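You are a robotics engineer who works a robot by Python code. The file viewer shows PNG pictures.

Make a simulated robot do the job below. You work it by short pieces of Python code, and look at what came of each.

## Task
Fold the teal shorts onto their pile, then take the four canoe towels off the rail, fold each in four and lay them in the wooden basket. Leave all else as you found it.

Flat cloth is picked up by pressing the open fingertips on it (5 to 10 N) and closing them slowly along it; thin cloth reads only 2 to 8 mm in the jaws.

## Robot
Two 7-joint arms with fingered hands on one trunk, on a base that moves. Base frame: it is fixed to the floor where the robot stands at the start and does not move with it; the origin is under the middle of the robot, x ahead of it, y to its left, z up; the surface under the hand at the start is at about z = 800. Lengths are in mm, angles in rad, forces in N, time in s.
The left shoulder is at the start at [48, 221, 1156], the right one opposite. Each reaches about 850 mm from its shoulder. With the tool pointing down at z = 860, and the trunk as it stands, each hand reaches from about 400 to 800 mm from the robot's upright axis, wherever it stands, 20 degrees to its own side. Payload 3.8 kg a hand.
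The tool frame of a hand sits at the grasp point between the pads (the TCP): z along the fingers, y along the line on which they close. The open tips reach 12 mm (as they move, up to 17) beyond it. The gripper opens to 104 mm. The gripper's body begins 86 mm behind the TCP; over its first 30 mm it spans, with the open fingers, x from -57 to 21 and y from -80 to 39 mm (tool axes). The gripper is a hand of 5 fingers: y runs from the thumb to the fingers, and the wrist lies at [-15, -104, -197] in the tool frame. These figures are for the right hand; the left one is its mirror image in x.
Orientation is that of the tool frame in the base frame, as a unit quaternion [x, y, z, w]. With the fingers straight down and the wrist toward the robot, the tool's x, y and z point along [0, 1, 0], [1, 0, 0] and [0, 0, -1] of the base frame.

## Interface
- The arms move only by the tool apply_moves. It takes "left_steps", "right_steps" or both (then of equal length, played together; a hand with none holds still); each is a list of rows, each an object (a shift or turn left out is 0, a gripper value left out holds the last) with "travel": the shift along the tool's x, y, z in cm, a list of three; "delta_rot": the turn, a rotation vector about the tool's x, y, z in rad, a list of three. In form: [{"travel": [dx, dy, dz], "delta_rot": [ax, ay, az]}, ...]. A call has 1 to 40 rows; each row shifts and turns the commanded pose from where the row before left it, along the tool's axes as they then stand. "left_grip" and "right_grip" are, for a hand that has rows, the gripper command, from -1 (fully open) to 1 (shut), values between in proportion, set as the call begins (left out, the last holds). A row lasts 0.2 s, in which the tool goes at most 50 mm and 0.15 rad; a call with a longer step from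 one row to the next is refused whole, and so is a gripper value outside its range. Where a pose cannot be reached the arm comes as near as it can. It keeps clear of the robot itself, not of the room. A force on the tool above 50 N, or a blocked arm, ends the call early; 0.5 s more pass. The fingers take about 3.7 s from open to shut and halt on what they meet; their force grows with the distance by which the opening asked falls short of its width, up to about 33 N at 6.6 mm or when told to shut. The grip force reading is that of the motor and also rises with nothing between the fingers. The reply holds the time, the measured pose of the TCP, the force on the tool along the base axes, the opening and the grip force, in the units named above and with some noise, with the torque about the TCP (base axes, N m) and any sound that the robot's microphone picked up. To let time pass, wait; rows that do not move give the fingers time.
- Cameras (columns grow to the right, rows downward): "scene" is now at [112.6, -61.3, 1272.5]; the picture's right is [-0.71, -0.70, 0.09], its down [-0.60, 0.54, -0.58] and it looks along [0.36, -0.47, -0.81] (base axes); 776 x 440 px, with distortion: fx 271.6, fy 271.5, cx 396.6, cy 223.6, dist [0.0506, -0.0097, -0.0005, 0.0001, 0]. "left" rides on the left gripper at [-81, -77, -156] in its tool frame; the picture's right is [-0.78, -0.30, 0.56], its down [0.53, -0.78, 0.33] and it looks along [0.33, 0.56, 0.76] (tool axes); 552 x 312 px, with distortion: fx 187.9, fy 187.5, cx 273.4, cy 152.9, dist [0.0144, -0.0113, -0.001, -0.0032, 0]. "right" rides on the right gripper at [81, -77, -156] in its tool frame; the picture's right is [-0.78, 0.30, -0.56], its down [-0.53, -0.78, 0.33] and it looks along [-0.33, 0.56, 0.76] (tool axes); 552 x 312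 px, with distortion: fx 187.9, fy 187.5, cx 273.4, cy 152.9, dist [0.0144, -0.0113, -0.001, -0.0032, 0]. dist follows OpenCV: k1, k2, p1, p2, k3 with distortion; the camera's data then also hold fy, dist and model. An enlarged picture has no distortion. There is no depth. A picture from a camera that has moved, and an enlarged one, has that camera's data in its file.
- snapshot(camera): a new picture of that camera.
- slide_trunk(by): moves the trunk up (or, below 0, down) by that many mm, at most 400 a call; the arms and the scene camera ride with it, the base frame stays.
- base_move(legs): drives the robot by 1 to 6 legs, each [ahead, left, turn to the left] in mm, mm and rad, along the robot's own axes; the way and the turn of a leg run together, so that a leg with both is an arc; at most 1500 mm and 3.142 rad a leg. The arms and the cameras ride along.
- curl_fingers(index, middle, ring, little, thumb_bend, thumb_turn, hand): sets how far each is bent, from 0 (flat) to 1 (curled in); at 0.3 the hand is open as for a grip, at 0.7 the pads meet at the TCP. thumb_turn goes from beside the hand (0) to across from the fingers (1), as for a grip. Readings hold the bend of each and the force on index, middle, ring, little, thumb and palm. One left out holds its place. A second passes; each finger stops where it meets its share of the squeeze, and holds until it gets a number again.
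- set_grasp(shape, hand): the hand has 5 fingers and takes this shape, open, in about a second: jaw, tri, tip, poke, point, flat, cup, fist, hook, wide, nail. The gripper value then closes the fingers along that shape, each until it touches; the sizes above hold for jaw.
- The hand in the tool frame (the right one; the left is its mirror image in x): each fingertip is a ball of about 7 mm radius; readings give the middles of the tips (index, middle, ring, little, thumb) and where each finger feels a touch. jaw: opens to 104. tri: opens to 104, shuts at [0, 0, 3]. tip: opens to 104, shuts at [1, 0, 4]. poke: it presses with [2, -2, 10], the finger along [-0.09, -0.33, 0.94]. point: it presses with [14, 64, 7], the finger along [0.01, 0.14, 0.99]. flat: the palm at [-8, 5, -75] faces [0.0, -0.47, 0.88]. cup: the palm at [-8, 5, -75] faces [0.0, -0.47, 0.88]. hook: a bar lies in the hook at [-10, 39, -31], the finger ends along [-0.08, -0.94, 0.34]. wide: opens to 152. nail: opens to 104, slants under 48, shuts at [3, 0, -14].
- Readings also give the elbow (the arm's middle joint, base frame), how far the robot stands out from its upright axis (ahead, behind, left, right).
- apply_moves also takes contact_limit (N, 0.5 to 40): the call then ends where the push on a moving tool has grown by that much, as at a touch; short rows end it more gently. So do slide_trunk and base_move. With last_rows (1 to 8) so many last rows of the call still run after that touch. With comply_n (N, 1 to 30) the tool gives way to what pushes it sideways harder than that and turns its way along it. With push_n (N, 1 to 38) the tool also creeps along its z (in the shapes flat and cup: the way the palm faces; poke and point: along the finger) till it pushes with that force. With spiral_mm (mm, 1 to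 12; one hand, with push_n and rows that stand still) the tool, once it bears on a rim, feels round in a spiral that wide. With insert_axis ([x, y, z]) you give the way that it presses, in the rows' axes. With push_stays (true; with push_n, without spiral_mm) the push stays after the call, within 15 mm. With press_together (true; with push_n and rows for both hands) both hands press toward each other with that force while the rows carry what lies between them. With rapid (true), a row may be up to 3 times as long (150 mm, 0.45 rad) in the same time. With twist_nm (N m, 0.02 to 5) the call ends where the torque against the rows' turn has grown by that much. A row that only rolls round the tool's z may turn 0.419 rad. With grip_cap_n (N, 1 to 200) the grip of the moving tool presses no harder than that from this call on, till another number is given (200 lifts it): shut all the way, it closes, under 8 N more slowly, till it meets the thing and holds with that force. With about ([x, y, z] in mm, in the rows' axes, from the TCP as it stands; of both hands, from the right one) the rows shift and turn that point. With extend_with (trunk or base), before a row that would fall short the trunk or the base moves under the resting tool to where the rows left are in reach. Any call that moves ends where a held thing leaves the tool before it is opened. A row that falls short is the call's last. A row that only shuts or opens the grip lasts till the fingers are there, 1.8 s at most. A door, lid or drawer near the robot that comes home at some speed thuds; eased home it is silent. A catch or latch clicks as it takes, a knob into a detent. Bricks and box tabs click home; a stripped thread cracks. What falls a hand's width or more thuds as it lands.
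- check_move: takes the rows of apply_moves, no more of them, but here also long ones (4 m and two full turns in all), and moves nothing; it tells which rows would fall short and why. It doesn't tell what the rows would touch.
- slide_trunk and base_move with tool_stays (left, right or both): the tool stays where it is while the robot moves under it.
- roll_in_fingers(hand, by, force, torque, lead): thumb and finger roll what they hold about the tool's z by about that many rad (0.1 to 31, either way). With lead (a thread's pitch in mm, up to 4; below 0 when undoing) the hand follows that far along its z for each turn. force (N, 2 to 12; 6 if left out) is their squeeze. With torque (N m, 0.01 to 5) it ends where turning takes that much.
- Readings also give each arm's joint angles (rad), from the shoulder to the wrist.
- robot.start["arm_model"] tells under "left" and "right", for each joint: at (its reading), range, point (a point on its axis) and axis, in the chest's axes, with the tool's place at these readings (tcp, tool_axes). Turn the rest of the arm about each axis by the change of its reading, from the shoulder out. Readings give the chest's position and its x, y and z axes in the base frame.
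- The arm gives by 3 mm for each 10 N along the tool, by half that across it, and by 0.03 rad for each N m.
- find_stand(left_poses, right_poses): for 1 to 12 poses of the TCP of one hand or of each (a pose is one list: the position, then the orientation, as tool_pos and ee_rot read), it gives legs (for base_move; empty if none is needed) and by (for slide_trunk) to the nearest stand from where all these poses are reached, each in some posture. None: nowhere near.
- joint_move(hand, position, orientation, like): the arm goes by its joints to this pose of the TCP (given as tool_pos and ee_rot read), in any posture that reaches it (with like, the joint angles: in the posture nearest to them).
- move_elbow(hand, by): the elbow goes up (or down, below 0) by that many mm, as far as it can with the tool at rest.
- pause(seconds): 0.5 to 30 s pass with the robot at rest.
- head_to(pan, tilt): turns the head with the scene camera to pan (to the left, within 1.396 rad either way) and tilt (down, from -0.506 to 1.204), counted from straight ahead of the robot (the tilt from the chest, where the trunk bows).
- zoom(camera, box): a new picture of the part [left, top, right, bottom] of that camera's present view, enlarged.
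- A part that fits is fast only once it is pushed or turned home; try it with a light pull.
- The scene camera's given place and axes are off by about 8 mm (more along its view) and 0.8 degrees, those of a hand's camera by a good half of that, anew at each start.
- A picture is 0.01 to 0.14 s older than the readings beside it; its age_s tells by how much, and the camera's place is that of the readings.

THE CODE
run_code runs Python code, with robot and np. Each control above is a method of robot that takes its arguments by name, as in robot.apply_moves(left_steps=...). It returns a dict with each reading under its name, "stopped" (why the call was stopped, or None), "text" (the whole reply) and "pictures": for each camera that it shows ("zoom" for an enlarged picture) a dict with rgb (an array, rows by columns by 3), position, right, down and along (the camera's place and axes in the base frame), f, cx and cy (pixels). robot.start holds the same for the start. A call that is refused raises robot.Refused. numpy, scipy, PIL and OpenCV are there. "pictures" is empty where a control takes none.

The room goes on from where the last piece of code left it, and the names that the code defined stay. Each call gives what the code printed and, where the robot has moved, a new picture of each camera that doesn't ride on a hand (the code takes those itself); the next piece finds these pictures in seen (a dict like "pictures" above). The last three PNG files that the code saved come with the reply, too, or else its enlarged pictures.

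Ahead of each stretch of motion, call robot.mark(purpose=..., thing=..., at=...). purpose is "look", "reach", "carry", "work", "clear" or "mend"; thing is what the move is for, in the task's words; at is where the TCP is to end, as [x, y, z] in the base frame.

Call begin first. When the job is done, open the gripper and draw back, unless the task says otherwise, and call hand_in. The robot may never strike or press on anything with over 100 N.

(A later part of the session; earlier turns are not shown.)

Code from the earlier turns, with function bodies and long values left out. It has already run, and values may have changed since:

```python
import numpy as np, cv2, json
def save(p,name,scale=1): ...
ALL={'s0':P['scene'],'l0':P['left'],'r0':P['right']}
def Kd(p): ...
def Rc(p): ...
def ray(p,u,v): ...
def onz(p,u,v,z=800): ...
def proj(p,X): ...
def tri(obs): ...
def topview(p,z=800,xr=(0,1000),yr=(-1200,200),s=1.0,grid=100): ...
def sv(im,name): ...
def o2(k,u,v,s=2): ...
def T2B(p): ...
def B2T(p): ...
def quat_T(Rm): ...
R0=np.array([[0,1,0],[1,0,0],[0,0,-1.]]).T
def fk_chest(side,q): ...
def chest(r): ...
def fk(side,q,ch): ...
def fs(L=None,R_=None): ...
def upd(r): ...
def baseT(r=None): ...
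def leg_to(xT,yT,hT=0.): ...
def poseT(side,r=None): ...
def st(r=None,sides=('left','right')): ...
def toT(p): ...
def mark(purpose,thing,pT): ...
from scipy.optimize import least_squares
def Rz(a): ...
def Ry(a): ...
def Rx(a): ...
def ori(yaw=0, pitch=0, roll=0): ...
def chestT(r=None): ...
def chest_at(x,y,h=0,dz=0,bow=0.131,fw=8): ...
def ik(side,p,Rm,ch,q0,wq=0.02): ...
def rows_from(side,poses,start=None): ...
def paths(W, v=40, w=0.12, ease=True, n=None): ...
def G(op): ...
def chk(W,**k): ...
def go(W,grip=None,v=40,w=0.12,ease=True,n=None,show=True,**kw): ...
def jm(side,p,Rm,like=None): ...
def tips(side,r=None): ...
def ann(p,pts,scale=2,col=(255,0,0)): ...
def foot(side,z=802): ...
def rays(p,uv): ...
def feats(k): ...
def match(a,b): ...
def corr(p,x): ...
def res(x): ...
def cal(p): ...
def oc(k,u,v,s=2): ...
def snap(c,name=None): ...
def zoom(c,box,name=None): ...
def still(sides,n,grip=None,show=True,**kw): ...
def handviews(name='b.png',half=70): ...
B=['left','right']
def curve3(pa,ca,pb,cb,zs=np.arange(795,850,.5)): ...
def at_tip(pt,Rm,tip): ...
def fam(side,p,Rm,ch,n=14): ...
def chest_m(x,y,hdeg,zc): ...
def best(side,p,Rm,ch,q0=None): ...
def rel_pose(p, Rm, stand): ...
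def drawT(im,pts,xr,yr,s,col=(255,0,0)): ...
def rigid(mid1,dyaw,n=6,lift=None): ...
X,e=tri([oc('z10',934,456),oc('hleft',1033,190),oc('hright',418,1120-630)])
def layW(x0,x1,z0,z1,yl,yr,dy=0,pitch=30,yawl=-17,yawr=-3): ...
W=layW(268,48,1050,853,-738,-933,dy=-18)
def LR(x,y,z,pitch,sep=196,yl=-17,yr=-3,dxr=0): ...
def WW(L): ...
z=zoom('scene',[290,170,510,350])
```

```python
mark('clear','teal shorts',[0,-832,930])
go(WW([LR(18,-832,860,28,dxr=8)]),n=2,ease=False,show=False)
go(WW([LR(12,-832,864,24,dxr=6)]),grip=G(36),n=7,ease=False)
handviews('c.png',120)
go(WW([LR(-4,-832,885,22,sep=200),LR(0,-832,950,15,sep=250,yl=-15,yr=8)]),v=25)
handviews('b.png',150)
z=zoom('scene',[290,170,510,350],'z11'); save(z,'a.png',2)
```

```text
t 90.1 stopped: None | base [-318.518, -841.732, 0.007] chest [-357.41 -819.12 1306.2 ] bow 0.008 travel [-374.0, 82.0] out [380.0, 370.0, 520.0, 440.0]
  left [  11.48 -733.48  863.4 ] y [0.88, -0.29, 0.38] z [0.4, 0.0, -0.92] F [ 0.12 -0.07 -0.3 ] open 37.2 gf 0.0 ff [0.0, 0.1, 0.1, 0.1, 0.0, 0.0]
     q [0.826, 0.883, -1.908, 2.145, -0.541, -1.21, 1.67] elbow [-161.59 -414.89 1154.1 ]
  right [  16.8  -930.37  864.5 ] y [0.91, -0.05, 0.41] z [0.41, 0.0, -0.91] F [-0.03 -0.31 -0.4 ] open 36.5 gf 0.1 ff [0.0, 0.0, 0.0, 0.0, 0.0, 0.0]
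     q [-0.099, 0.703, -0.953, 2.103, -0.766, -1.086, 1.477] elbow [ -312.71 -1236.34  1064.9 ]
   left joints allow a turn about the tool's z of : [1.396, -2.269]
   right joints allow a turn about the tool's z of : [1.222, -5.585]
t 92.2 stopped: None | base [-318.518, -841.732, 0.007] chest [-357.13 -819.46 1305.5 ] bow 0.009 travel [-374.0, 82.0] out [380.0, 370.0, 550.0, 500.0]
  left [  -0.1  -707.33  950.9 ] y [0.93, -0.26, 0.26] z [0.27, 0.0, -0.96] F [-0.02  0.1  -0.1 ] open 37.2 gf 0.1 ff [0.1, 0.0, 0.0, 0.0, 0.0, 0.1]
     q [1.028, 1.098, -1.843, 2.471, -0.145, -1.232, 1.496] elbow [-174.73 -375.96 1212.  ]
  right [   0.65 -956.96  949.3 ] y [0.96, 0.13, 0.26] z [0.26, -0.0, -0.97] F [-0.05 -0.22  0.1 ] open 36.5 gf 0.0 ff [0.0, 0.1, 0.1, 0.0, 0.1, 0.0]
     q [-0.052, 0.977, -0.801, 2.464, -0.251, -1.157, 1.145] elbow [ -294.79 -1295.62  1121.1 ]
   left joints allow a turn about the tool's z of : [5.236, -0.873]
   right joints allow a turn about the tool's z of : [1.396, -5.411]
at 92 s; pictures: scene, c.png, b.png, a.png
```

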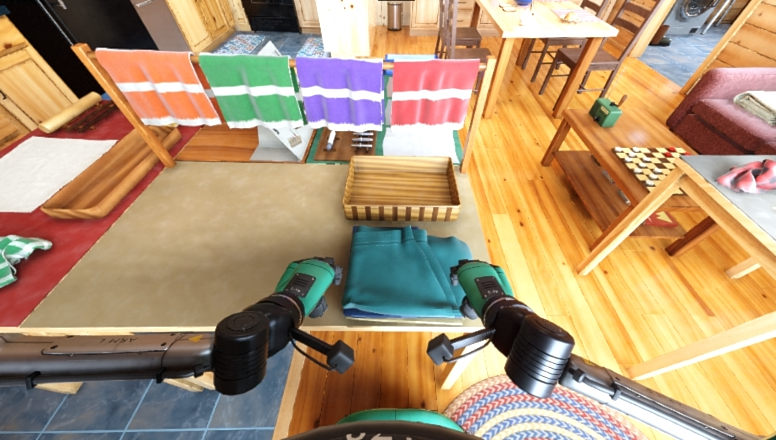

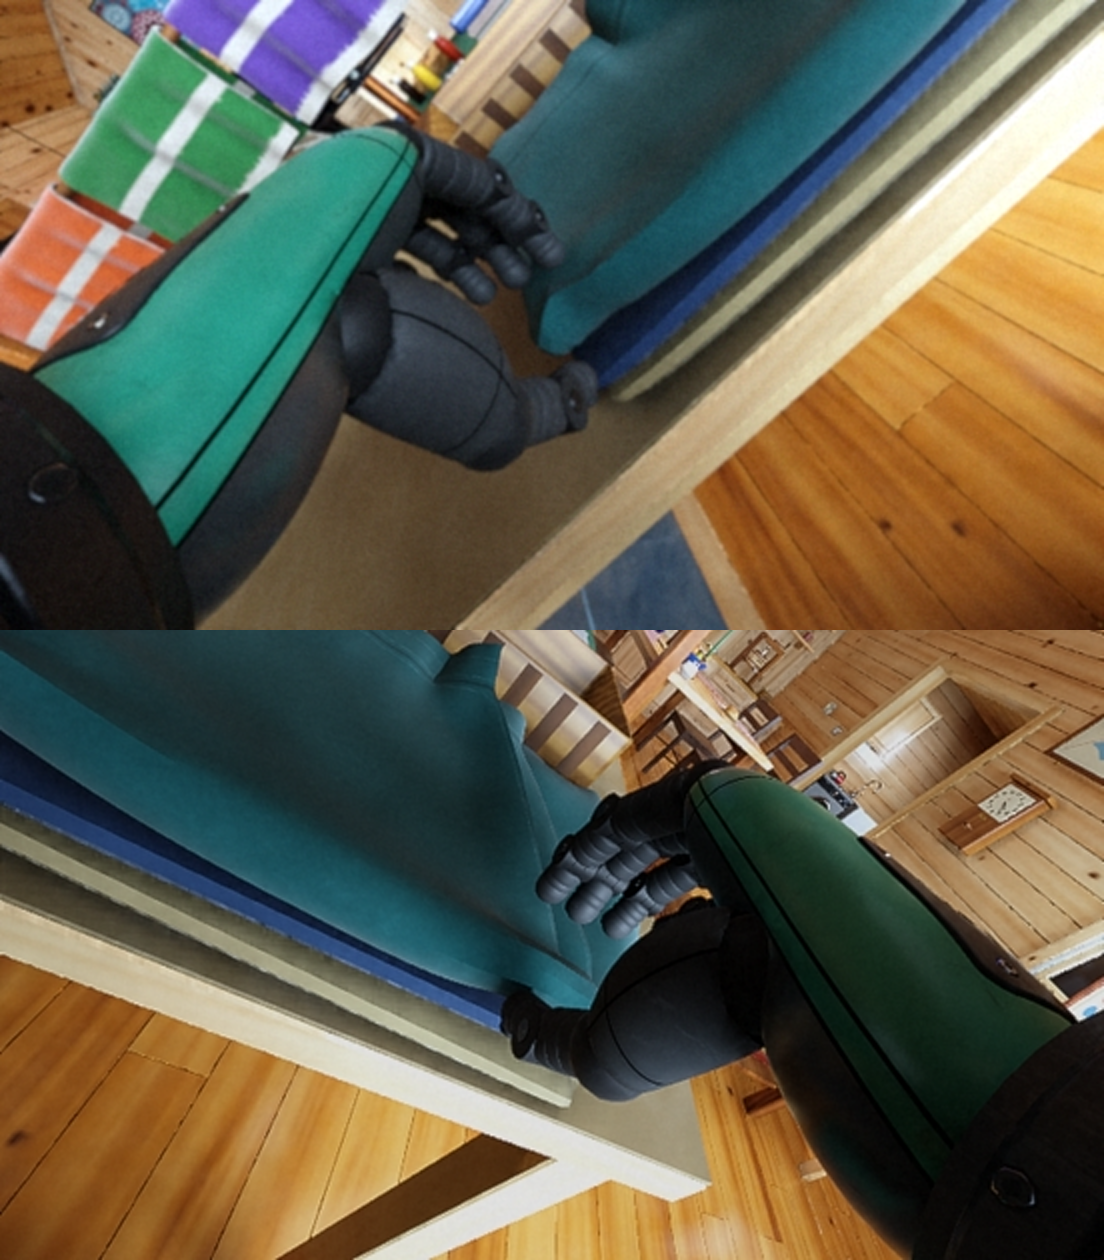

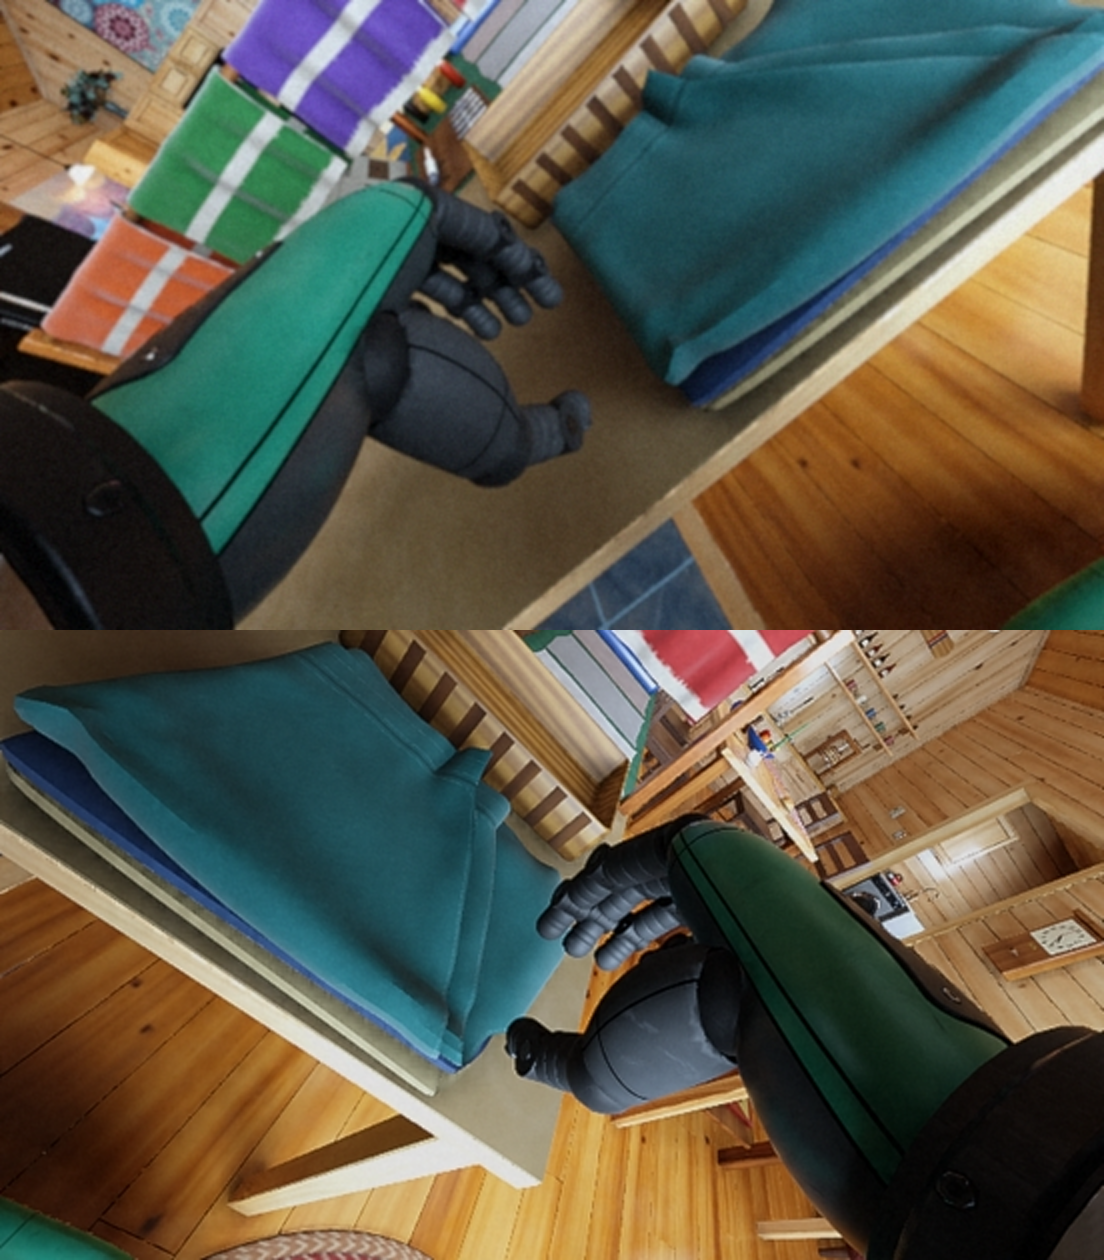

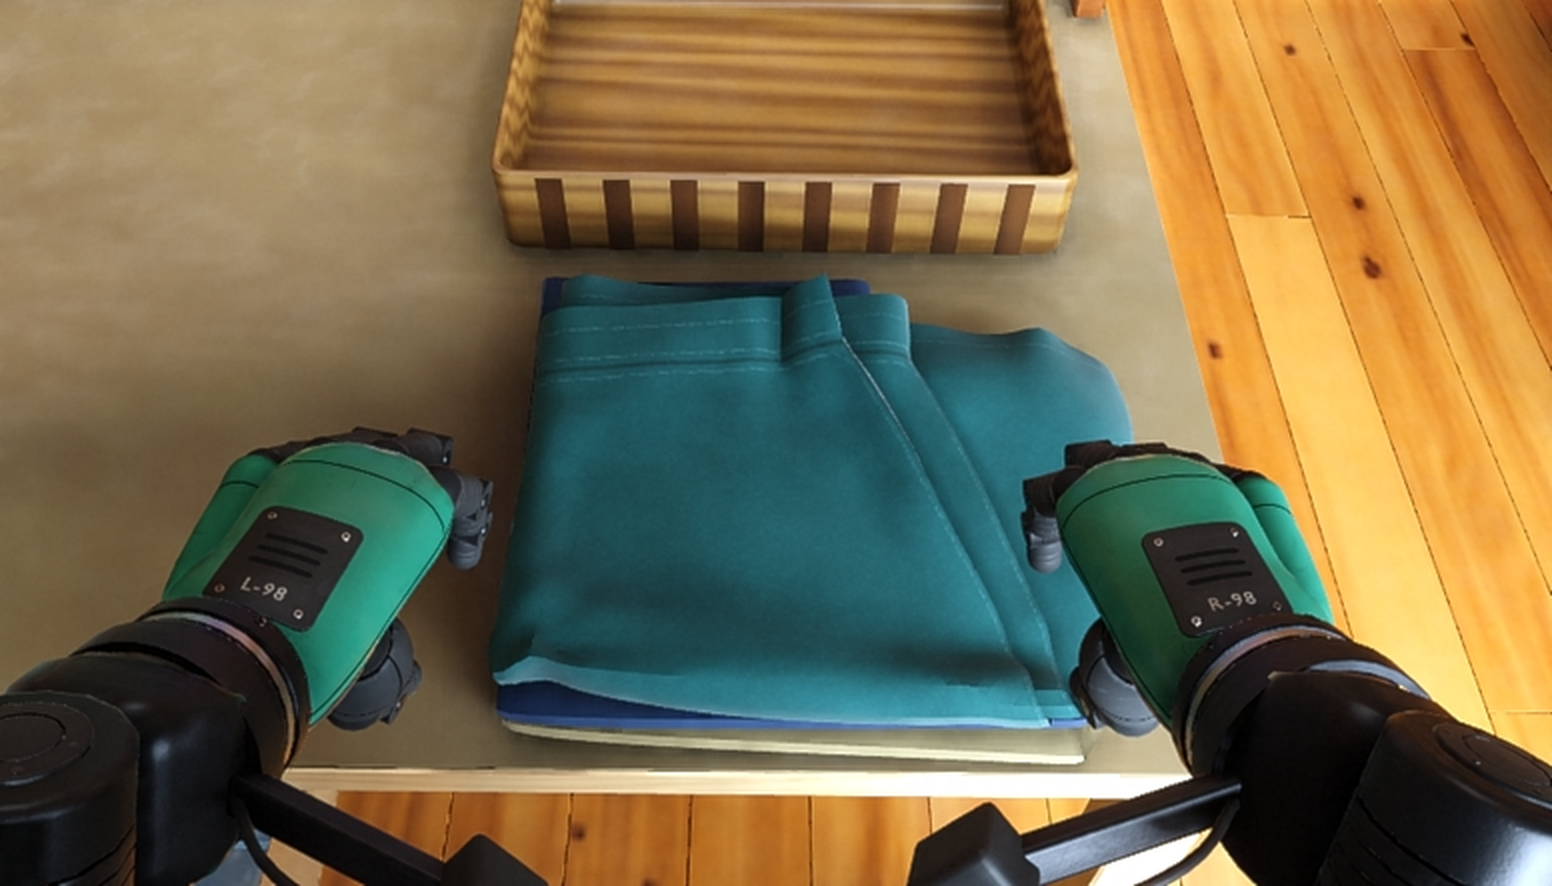

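```python
print('tab',tri([oc('z11',826,274),oc('hleft',648,70),oc('hright',490,751-630)]))
print('tab base',tri([oc('z11',782,366),oc('hleft',672,126),oc('hright',436,774-630)]))
z=zoom('scene',[285,40,505,165],'t1'); save(z,'a.png',2)
z=zoom('scene',[65,30,305,170],'t2'); save(z,'b.png',2)
pl=snap('left','l6'); pr=snap('right','r6')
ims=[]
for s,p in (('left',pl),('right',pr)):
    uv=proj(p,[[560,-1040,1150],[560,-1040,930],[560,-520,1150],[560,-520,930]]); print(uv)
zl=zoom('left',[130,0,330,130],'t3'); zr=zoom('right',[230,0,430,130],'t4')
sv(np.vstack([cv2.resize(a['rgb'],None,fx=2,fy=2,interpolation=cv2.INTER_CUBIC) for a in (zl,zr)]),'c.png')
```

```text
tab (array([ 228.69, -871.81,  883.12]), [0.7139350934789737, 1.7126926026750697, 1.4901474250412015])
tab base (array([ 192.93, -850.38,  850.16]), [1.3311786229637854, 2.177194920514853, 2.599080574473228])
[[241.22 -83.04]
 [295.54   0.78]
 [125.13  81.08]
 [193.85 124.83]]
[[ 388.16   32.58]
 [ 324.42   87.14]
 [ 248.25 -155.94]
 [ 200.32  -54.89]]
at 92 s; pictures: a.png, b.png, c.png
```

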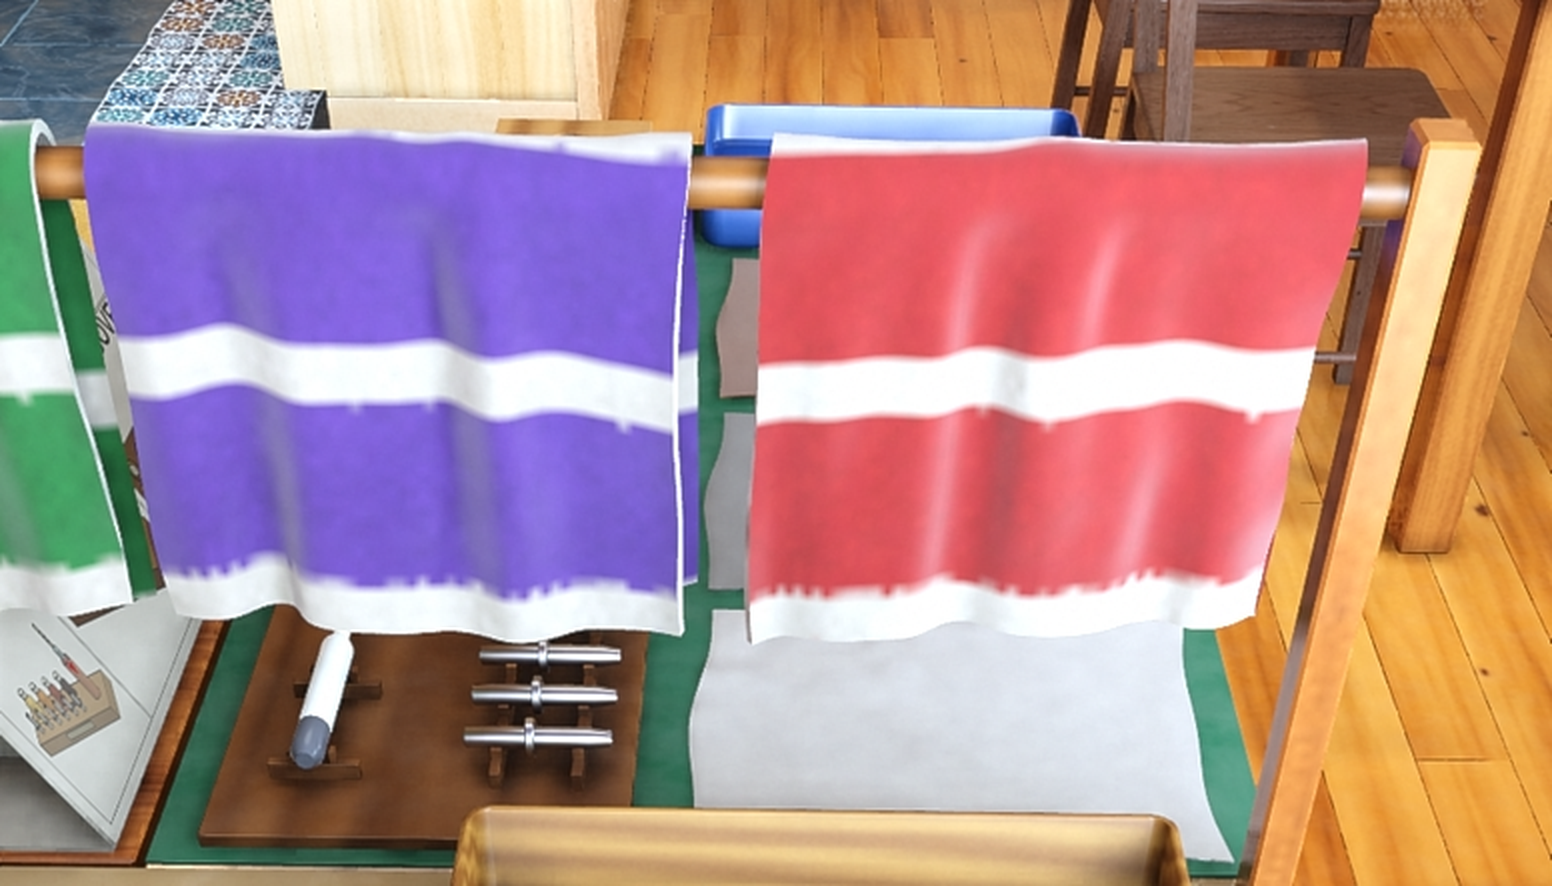

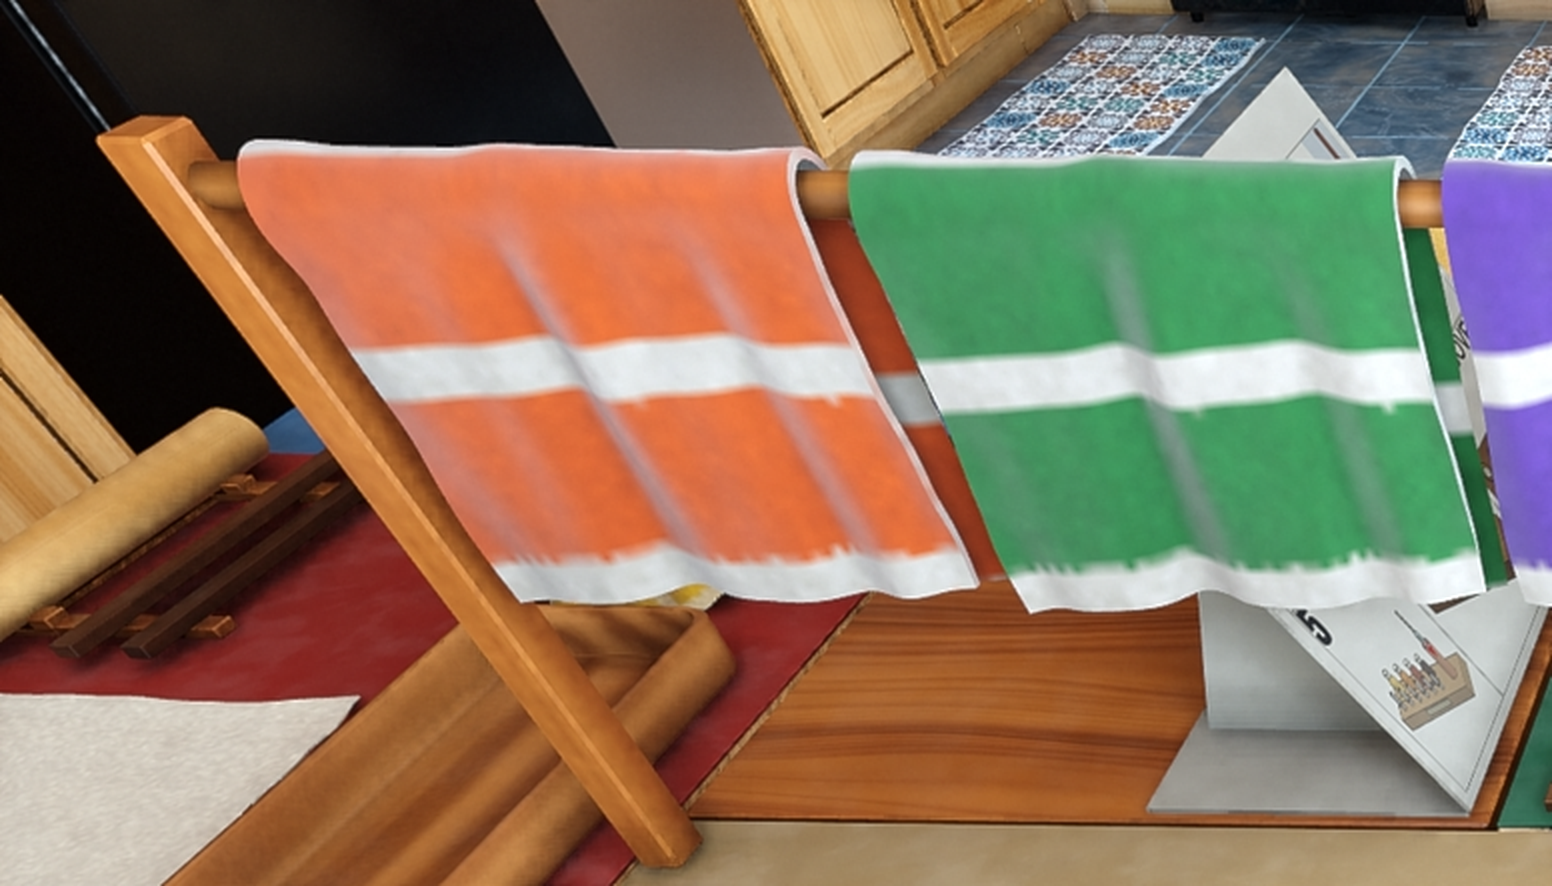

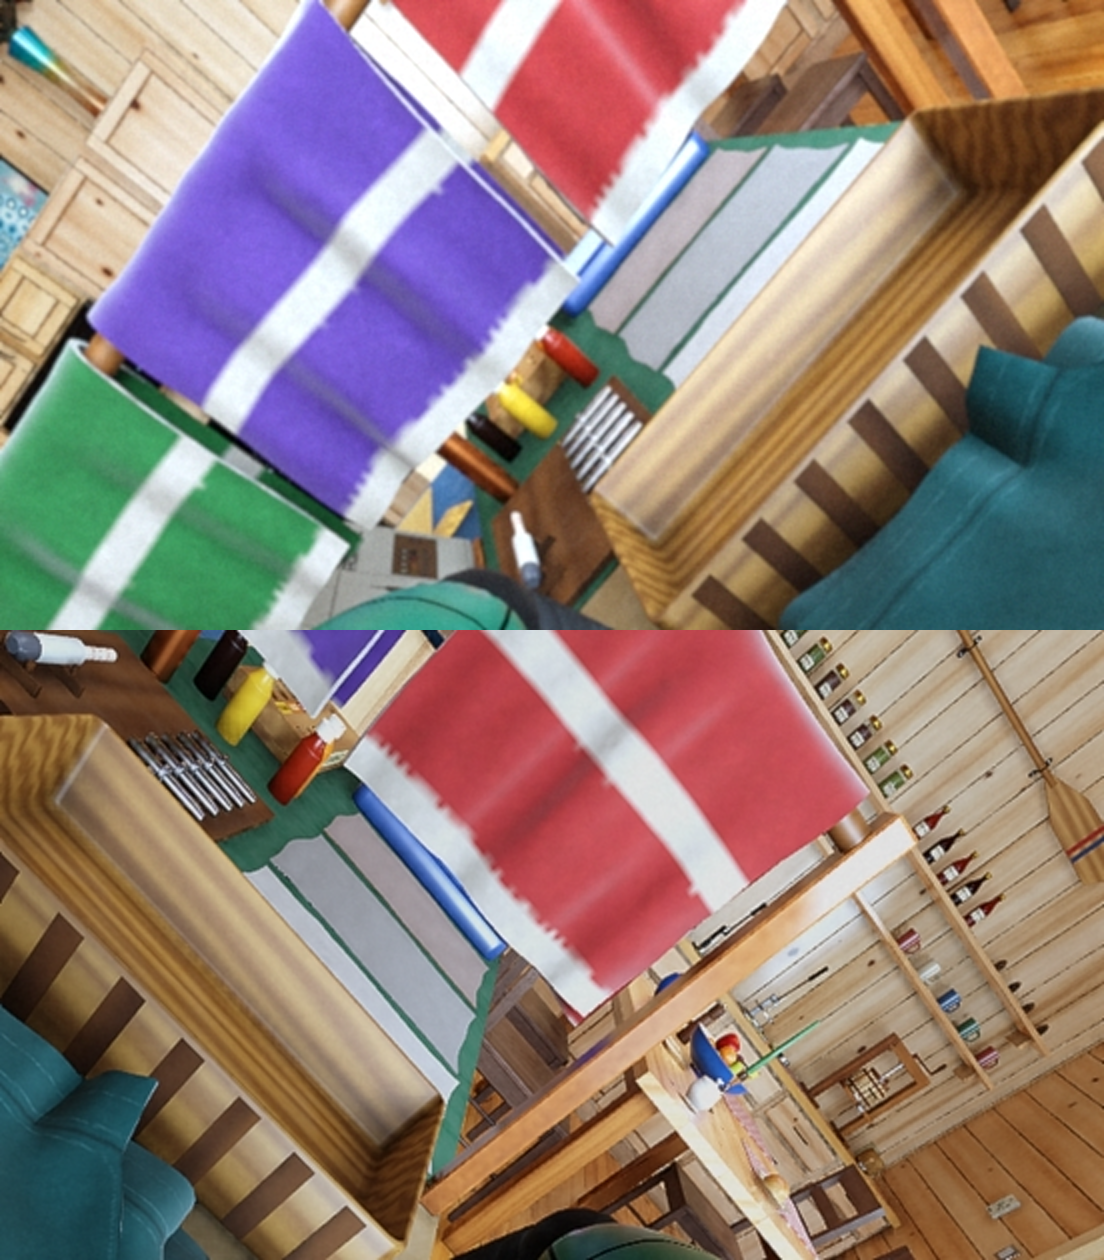

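```python
def rodfit(obs):
    def f(x):
        r=[]
        for (p,u,v),sg in obs:
            w=ray(p,u,v); a=np.array([x[3],1,x[4]]); n=np.cross(w,a); n/=np.linalg.norm(n); n*=np.sign(n[2])
            r.append((p['position']-np.array([x[0],-550,x[1]]))@n-sg*x[2])
        return np.r_[r,x[3]*100,x[4]*300]
    s=least_squares(f,[560,1140,10,0,0]); return s.x,s.fun
ALL['z2']['cam']='scene'; ALL['z5']['cam']='scene'; ALL['z4']['cam']='right'
obs=[(oc('t1',730,157),1),(oc('t1',730,208),-1),(oc('t1',1388,168),1),(oc('t1',1388,218),-1),(oc('t1',62,147),1),(oc('t1',62,198),-1),
(oc('t2',825,171),1),(oc('t2',825,219),-1),(oc('t2',215,161),1),(oc('t2',215,208),-1),
(oc('t4',863,184),1),(oc('t4',838,214),-1),(oc('t3',86,349),1),(oc('t3',118,368),-1),
(oc('z4',848,180),1),(oc('z4',838,216),-1),
(oc('z2',549,218),1),(oc('z2',549,245),-1),(oc('z2',118,223),1),(oc('z2',118,252),-1)]
obs=[o for o in obs if o[0][0] is not cal(ALL['z4'])][:14]+obs[16:]
x,e=rodfit(obs); print(x,e); ROD=x
def onx(p,u,v,x=560):
    w=ray(p,u,v); o=np.array(p['position'],float); return o+w*(x-o[0])/w[0]
for n,k,uv in [('red',"t1",[(770,160),(1366,165)]),('purple','t1',[(85,150),(691,160)]),('green','t2',[(850,172),(1398,178)]),('orange','t2',[(237,165),(790,170)])]:
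    print(n,[onx(*oc(k,*a),x=ROD[0]-10) for a in uv])
print('crest silhouettes',[onx(*oc('t1',*a),x=ROD[0]+4) for a in [(790,136),(1050,139),(1340,139),(120,125),(660,132)]])
print('red BL',tri([oc('t1',752,642),oc('t3',609,245),oc('t4',346,766-630)]))
print('red BR',tri([oc('t1',1256,617),oc('t4',585,1017-630)]))
print('purple BR',tri([oc('t1',682,635),oc('t3',579,279),oc('t4',314,717-630)]))
print('purple BL',tri([oc('t1',177,613),oc('t3',362,531)]))
print('post top',onx(*oc('t1',1450,145),x=ROD[0]-12),onx(*oc('t1',1422,143),x=ROD[0]-12))
print('basket back rim',tri([oc('t1',470,810),oc('t3',592,494),oc('t4',103,719-630)]),tri([oc('t1',1175,818),oc('t3',912,114),oc('t4',447,1098-630)]))
print('basket floor back corners',tri([oc('t3',655,540),oc('t4',56,802-630)]),tri([oc('t3',962,190),oc('t4',382,1146-630)]))
print('front rim',[onz(*oc('z11',*a),z=865) for a in [(494,172),(1077,175),(785,178)]])
```

```text
[ 575.84 1143.59    8.52    0.03   -0.01] [-0.17 -0.06 -0.12  0.37 -0.62 -0.56 -0.81 -1.53 -0.94 -1.34  1.67  1.86 -2.39 -3.09  1.41  1.64  1.9   2.64  2.79 -2.1 ]
red [array([ 565.84, -828.7 , 1154.33]), array([  565.84, -1055.02,  1155.51])]
purple [array([ 565.84, -571.15, 1154.43]), array([ 565.84, -798.83, 1153.94])]
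green [array([ 565.84, -327.47, 1155.55]), array([ 565.84, -552.98, 1156.22])]
orange [array([ 565.84,  -77.67, 1154.91]), array([ 565.84, -303.17, 1155.98])]
crest silhouettes [array([ 579.84, -836.33, 1157.97]), array([ 579.84, -935.76, 1158.22]), array([  579.84, -1046.85,  1159.67]), array([ 579.84, -582.19, 1158.44]), array([ 579.84, -786.79, 1158.71])]
red BL (array([ 552.85, -822.55,  962.04]), [1.1062565068782162, 2.749473020249008, 3.6195002078027754])
red BR (array([  547.84, -1046.25,   978.42]), [0.7774844378429294, 0.7774844378431116])
purple BR (array([ 551.31, -791.62,  965.23]), [0.7512911644992504, 3.319136881356039, 3.7932170271003436])
purple BL (array([ 560.5 , -562.71,  967.51]), [2.2564159968044692, 2.256415996804472])
post top [  563.84 -1084.44  1163.47] [  563.84 -1073.7   1164.01]
basket back rim (array([ 559.81, -686.78,  865.49]), [2.1605916964070073, 4.885247476084843, 5.921396419391392]) (array([  557.11, -1028.27,   866.52]), [1.5932440873999143, 3.560464036172276, 3.7662494211575033])
basket floor back corners (array([ 556.22, -691.62,  805.54]), [4.794597245148109, 4.794597245148077]) (array([  542.4 , -1020.86,   810.01]), [3.1406526874119667, 3.140652687411925])
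front rim [array([ 322.3 , -681.79,  865.  ]), array([  322.49, -1025.61,   865.  ]), array([ 318.69, -852.7 ,  865.  ])]
at 92 s; pictures: none, as the robot has not moved
```

```python
def ori2(pitch,roll,yaw=0): return Ry(-pitch)@Rx(roll)@Rz(yaw)@R0
def railpose(side,yc,pitch,out=0,sep=140,roll=15,rod=(572,1143.5),dy=0):
    sg=1 if side=='left' else -1
    Rm=ori2(pitch,-sg*roll); u=Ry(-pitch)@np.array([0,0,1.]); f=Ry(-pitch)@np.array([1.,0,0])
    return np.array([rod[0],yc+sg*sep/2,rod[1]])+u*(out+4)+f*dy,Rm
def rep(ch,items,q0=None):
    o=[]
    for s,(p,Rm) in items:
        q,e,m,pts=best(s,np.array(p,float),Rm,ch,q0); o.append('%s e%.0f m%.2f q4 %.2f ez%.0f'%(s[0],e,m,q[3],pts[3][2]))
    return ' | '.join(o)
for zc in (1130,1200,1300):
  for pitch in (20,30):
    ch=chest_m(-240,-900,0,zc)
    print('rail',zc,pitch,rep(ch,[(s,railpose(s,-942,pitch,out)) for out in (0,90) for s in B]))
for zc in (1130,1200):
    ch=chest_m(-240,-500,0,zc)
    print('lay',zc,rep(ch,[('left',([200,-430,825],ori2(30,-15))),('right',([200,-570,825],ori2(30,15))),('left',([235,-500,814],ori(-90,10))),('right',([370,-500,814],ori(90,10)))]))
for zc in (1060,1130,1200):
  for st_ in [(-240,-855,0),(-240,-855,15),(-240,-900,25)]:
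    ch=chest_m(*st_,zc)
    for y in (-725,-985):
        print('basket',zc,st_,y,rep(ch,[('left',([372,y,915],ori(-90,25))),('right',([507,y,915],ori(90,25))),('right',([507,y+np.sign(-855-y)*100,830],ori(90,25)))]))
```

```text
rail 1130 20 l e5 m0.16 q4 0.20 ez1199 | r e0 m0.46 q4 0.49 ez1170 | l e4 m0.16 q4 0.20 ez1239 | r e0 m0.47 q4 0.51 ez1206
rail 1130 30 l e0 m0.44 q4 0.75 ez1122 | r e0 m0.59 q4 0.88 ez1102 | l e0 m0.42 q4 0.94 ez1133 | r e0 m0.73 q4 1.05 ez1145
rail 1200 20 l e8 m0.16 q4 0.19 ez1238 | r e0 m0.38 q4 0.41 ez1214 | l e0 m0.38 q4 0.41 ez1271 | r e0 m0.53 q4 0.64 ez1226
rail 1200 30 l e0 m0.50 q4 0.67 ez1192 | r e0 m0.58 q4 0.81 ez1148 | l e0 m0.52 q4 0.98 ez1175 | r e0 m0.63 q4 1.08 ez1152
rail 1300 20 l e27 m0.16 q4 0.19 ez1291 | r e15 m0.16 q4 0.19 ez1292 | l e0 m0.29 q4 0.32 ez1329 | r e0 m0.56 q4 0.60 ez1291
rail 1300 30 l e5 m0.16 q4 0.20 ez1279 | r e0 m0.46 q4 0.50 ez1251 | l e0 m0.61 q4 0.91 ez1265 | r e0 m0.66 q4 1.02 ez1218
lay 1130 l e0 m0.14 q4 2.38 ez861 | r e0 m0.14 q4 2.38 ez861 | l e0 m0.70 q4 1.81 ez975 | r e0 m0.71 q4 1.11 ez1002
lay 1200 l e0 m0.38 q4 2.14 ez929 | r e0 m0.38 q4 2.14 ez928 | l e0 m0.90 q4 1.62 ez1012 | r e0 m0.57 q4 0.80 ez1062
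basket 1060 (-240, -855, 0) -725 l e0 m0.81 q4 1.63 ez994 | r e29 m0.11 q4 0.19 ez1071 | r e0 m0.35 q4 0.39 ez1021
basket 1060 (-240, -855, 0) -985 l e0 m0.57 q4 1.30 ez1021 | r e0 m0.66 q4 0.70 ez1028 | r e0 m0.54 q4 0.62 ez999
basket 1060 (-240, -855, 15) -725 l e0 m0.77 q4 1.31 ez1004 | r e0 m0.64 q4 0.84 ez1018 | r e0 m0.90 q4 1.10 ez956
basket 1060 (-240, -855, 15) -985 l e0 m0.13 q4 0.86 ez1053 | r e0 m0.72 q4 1.17 ez1001 | r e0 m0.89 q4 1.16 ez957
basket 1060 (-240, -900, 25) -725 l e0 m0.54 q4 1.02 ez1024 | r e0 m0.83 q4 1.03 ez1002 | r e0 m0.92 q4 1.27 ez950
basket 1060 (-240, -900, 25) -985 l e12 m0.03 q4 0.79 ez1080 | r e0 m0.75 q4 1.37 ez993 | r e0 m0.93 q4 1.35 ez956
basket 1130 (-240, -855, 0) -725 l e0 m0.94 q4 1.54 ez1046 | r e46 m0.12 q4 0.19 ez1110 | r e25 m0.16 q4 0.19 ez1073
basket 1130 (-240, -855, 0) -985 l e0 m0.54 q4 1.20 ez1062 | r e0 m0.30 q4 0.34 ez1098 | r e13 m0.16 q4 0.19 ez1073
basket 1130 (-240, -855, 15) -725 l e0 m0.72 q4 1.20 ez1042 | r e0 m0.56 q4 0.62 ez1077 | r e0 m0.82 q4 0.85 ez1021
basket 1130 (-240, -855, 15) -985 l e0 m0.08 q4 0.72 ez1104 | r e0 m0.85 q4 1.05 ez1054 | r e0 m0.91 q4 0.94 ez1021
basket 1130 (-240, -900, 25) -725 l e0 m0.49 q4 0.87 ez1074 | r e0 m0.75 q4 0.87 ez1047 | r e0 m1.01 q4 1.08 ez1002
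basket 1130 (-240, -900, 25) -985 l e21 m0.03 q4 0.74 ez1107 | r e0 m0.86 q4 1.28 ez1038 | r e0 m1.02 q4 1.17 ez1000
basket 1200 (-240, -855, 0) -725 l e0 m1.08 q4 1.40 ez1103 | r e71 m0.12 q4 0.19 ez1150 | r e60 m0.16 q4 0.19 ez1114
basket 1200 (-240, -855, 0) -985 l e0 m0.48 q4 1.03 ez1109 | r e24 m0.16 q4 0.19 ez1151 | r e49 m0.16 q4 0.19 ez1114
basket 1200 (-240, -855, 15) -725 l e0 m0.65 q4 1.01 ez1097 | r e12 m0.16 q4 0.19 ez1151 | r e2 m0.17 q4 0.20 ez1110
basket 1200 (-240, -855, 15) -985 l e11 m0.03 q4 0.56 ez1144 | r e0 m0.79 q4 0.82 ez1098 | r e0 m0.48 q4 0.51 ez1082
basket 1200 (-240, -900, 25) -725 l e0 m0.35 q4 0.56 ez1127 | r e0 m0.51 q4 0.54 ez1116 | r e0 m0.71 q4 0.75 ez1065
basket 1200 (-240, -900, 25) -985 l e38 m0.03 q4 0.68 ez1139 | r e0 m0.94 q4 1.11 ez1082 | r e0 m0.85 q4 0.88 ez1058
at 92 s; pictures: none, as the robot has not moved
```

```python
mark('work','teal shorts',[193,-872,856])
go({'left':[([120,-660,1000],ori(-8,20)),([170,-630,1030],ori(-5,25))],'right':[([150,-860,925],ori(4,5)),([193,-838,897],ori(0,0))]},show=False)
go({'right':[([193,-856,878],ori(0,0)),([193,-870,864],ori(0,0))]},v=12,show=False)
r=still(['right'],7,push_n=4)
p=snap('right'); z=zoom('right',[190,80,370,260]); save(z,'b.png',2)
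go({'right':[([200,-880,900],ori(0,5)),([215,-930,1010],ori(0,20))]})
z=zoom('scene',[290,170,510,350],'z12'); save(z,'a.png',2)
z=zoom('right',[120,80,400,312]); save(z,'c.png',2)
```

```text
t 98.1 stopped: None | base [-318.518, -841.732, 0.007] chest [-357.25 -819.39 1305.8 ] bow 0.008 travel [-374.0, 82.0] out [580.0, 370.0, 570.0, 330.0]
  right [ 193.4  -870.54  853.5 ] y [1.0, -0.0, 0.0] z [0.0, 0.0, -1.0] F [-0.25 -0.26  1.3 ] open 36.5 gf 0.0 ff [0.0, 0.0, 0.1, 0.0, 0.0, 0.0]
     q [0.499, 0.255, -0.829, 1.442, 0.07, -1.14, 0.841] elbow [ -151.84 -1117.34  1056.8 ]
   left_mean force : [-0.17, 0.1, -0.09]
   right_mean force : [0.18, -0.17, 0.31]
   right joints allow a turn about the tool's z of : [1.571, -1.92]
t 99.8 stopped: None | base [-318.518, -841.732, 0.007] chest [-356.96 -819.32 1305.  ] bow 0.009 travel [-374.0, 82.0] out [580.0, 370.0, 570.0, 400.0]
  right [ 215.03 -929.45 1009.6 ] y [0.94, -0.01, 0.34] z [0.34, 0.0, -0.94] F [ 0.17 -0.27 -0.2 ] open 36.5 gf 0.0 ff [0.0, 0.1, 0.1, 0.0, 0.0, 0.0]
     q [0.464, 0.506, -0.714, 1.913, -0.019, -1.189, 0.878] elbow [ -167.62 -1189.76  1072.9 ]
   right joints allow a turn about the tool's z of : [1.745, -4.014]
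at 100 s; pictures: scene, b.png, a.png, c.png
```

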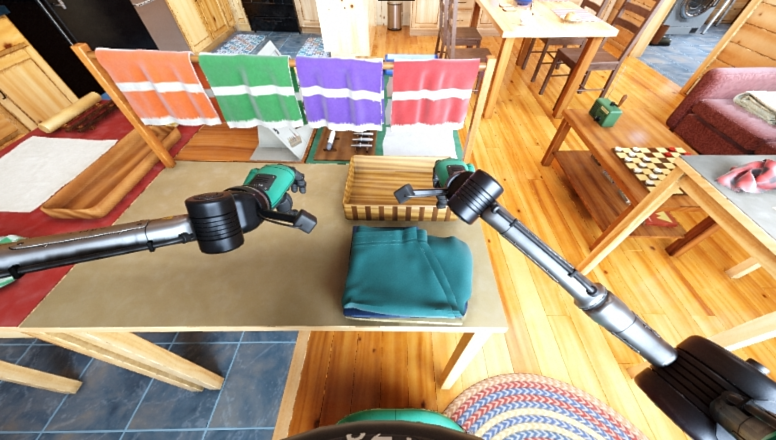

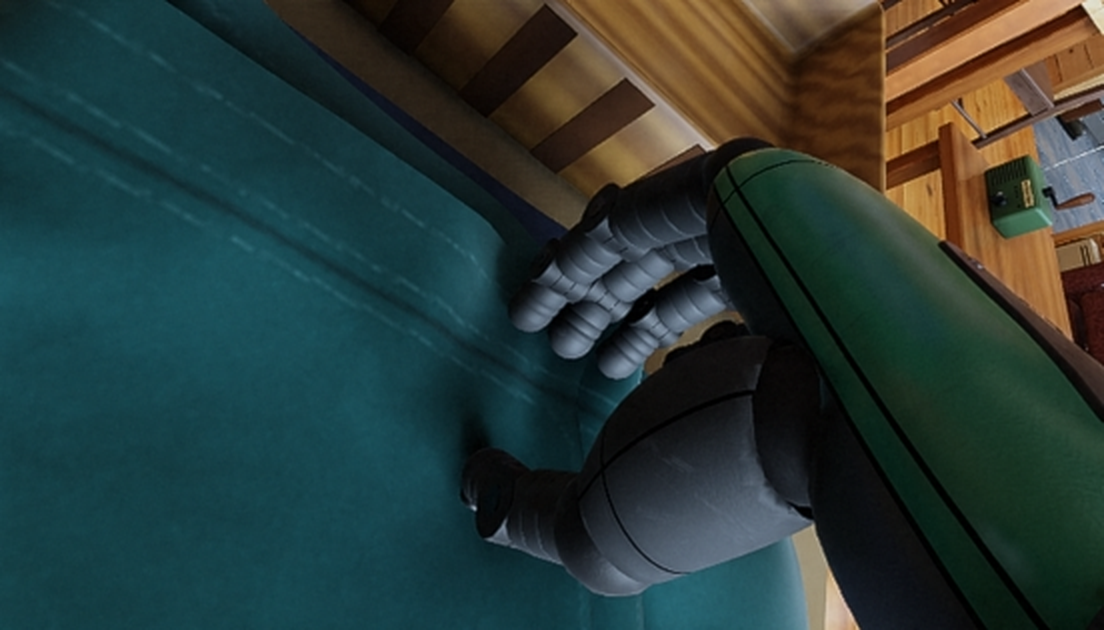

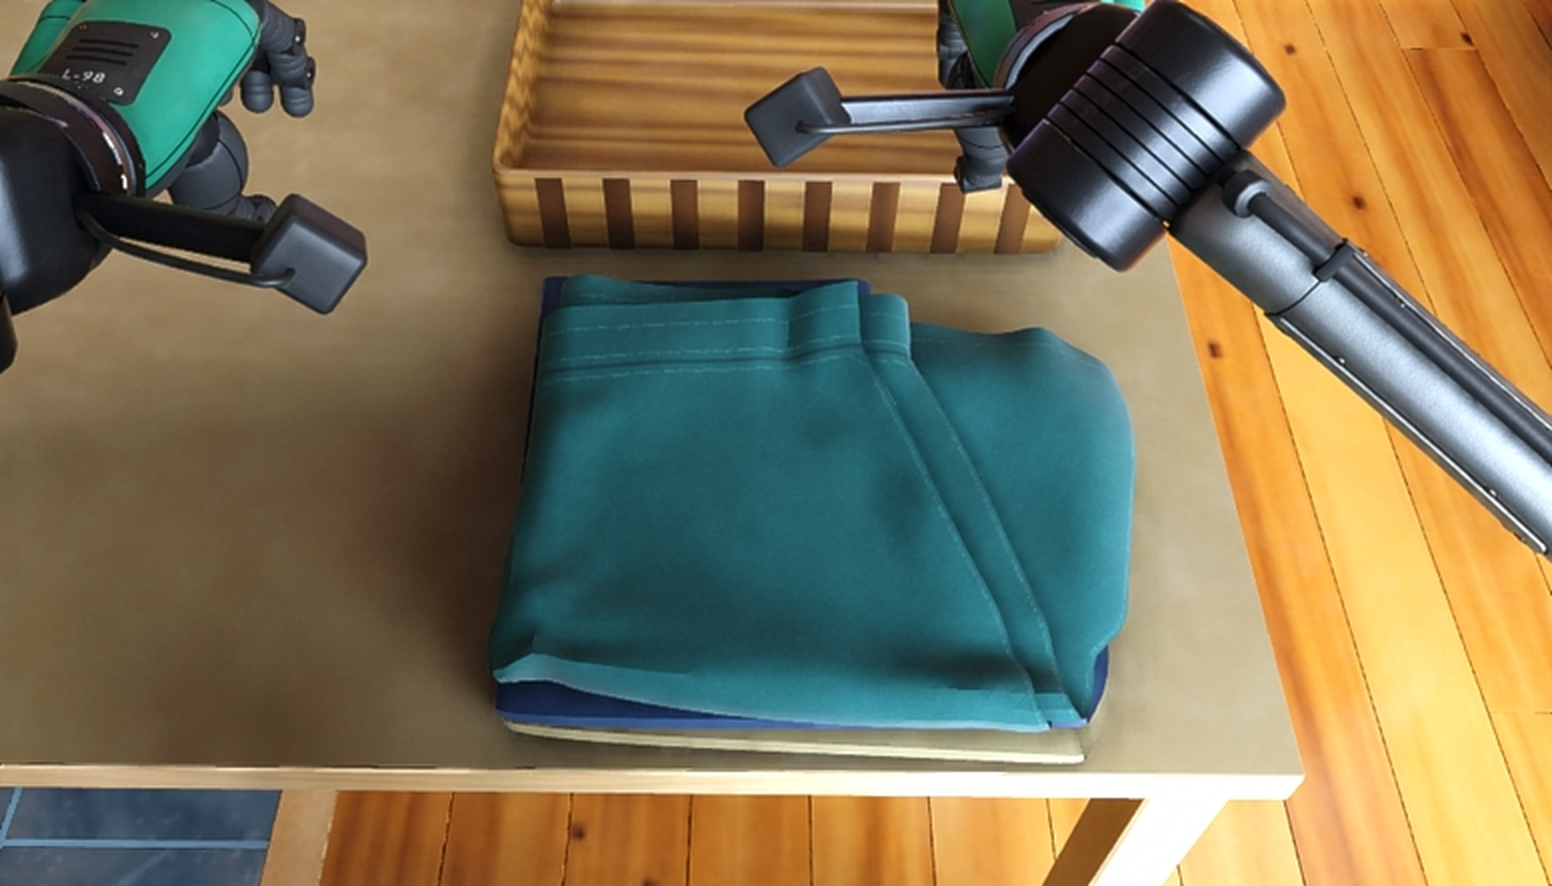

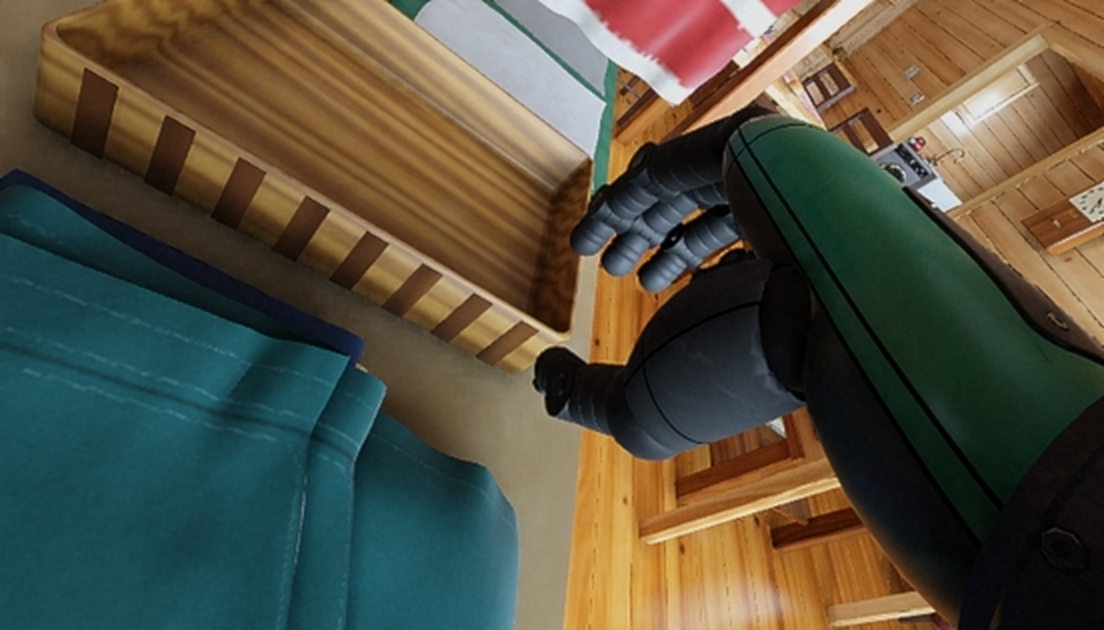

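```python
ST=(-240,-915,0)
mark('reach','red canoe towel',[530,-942,1215])
r=upd(robot.slide_trunk(by=-150,tool_stays='both'))
r=upd(robot.head_to(pan=0,tilt=0.5))
W={s:[rel_pose(*railpose(s,-942,30,75),ST)] for s in B}
r=chk(W)
if r['text'].startswith('every'):
    go(W,grip=G(52))
    r=upd(robot.base_move(legs=[leg_to(*ST)])); st()
    handviews('b.png',110)
    z=zoom('scene',[290,70,530,270],'t5'); save(z,'a.png',2)
```

```text
11 rows: every row is in reach
left fingertips at the last pose, as now bent (base frame): [[597.0, -903.0, 1221.0], [602.0, -887.0, 1218.0], [606.0, -871.0, 1217.0], [609.0, -852.0, 1225.0], [555.0, -887.0, 1195.0]]
right fingertips at the last pose, as now bent (base frame): [[569.0, -1026.0, 1221.0], [567.0, -1043.0, 1217.0], [565.0, -1059.0, 1218.0], [559.0, -1077.0, 1225.0], [525.0, -1022.0, 1195.0]]
t 107.2 stopped: None | base [-318.496, -841.829, 0.007] chest [-319.84 -822.11 1153.9 ] bow 0.131 travel [-224.0, 232.0] out [820.0, 370.0, 350.0, 320.0]
  left [ 454.71 -795.25 1210.3 ] y [0.87, 0.01, 0.5] z [0.48, -0.26, -0.84] F [-0.19 -0.05  0.2 ] open 50.9 gf 0.1 ff [0.0, 0.1, 0.1, 0.1, 0.1, 0.0]
     q [1.885, 0.185, -1.285, 0.813, 0.942, -0.848, 0.775] elbow [  17.78 -596.62 1204.9 ]
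  right [ 456.23 -934.79 1210.9 ] y [0.87, 0.01, 0.5] z [0.48, 0.26, -0.84] F [-0.03 -0.31 -0.4 ] open 50.5 gf 0.1 ff [0.1, 0.0, 0.1, 0.0, 0.1, 0.1]
     q [1.56, 0.185, -0.496, 0.948, 0.552, -1.042, 0.372] elbow [   22.88 -1103.77  1128.2 ]
   left joints allow a turn about the tool's z of : [0.698, -0.873]
   right joints allow a turn about the tool's z of : [1.047, -0.873]
t 111.9 stopped: stopped in leg 1: the robot was blocked (the scanner: something stands in the base's way); the commanded pose is now the measured one | base [-252.982, -905.65, -0.004] chest [-229.01 -885.23 1156.  ] bow 0.153 travel [-224.0, 232.0] out [820.0, 390.0, 380.0, 330.0]
  left [ 524.37 -860.97 1209.4 ] y [0.87, 0.01, 0.5] z [0.48, -0.26, -0.84] F [0.1  0.02 0.1 ] open 50.9 gf 0.1 ff [0.1, 0.0, 0.1, 0.0, 0.0, 0.0]
     q [1.89, 0.279, -1.288, 1.004, 0.895, -0.908, 0.873] elbow [  80.95 -634.28 1205.  ]
  right [  523.11 -1003.12  1210.5 ] y [0.87, 0.0, 0.5] z [0.48, 0.26, -0.84] F [ 0.11 -0.49 -0.1 ] open 50.5 gf 0.1 ff [0.0, 0.1, 0.0, 0.0, 0.0, 0.0]
     q [1.511, 0.232, -0.489, 1.121, 0.538, -1.121, 0.426] elbow [   83.48 -1183.43  1114.  ]
   stops so far : 1
   stopped in leg 1 : the robot was blocked (the scanner: something stands in the base's way); the commanded pose is now the measured one
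at 112 s; pictures: scene, b.png, a.png
```

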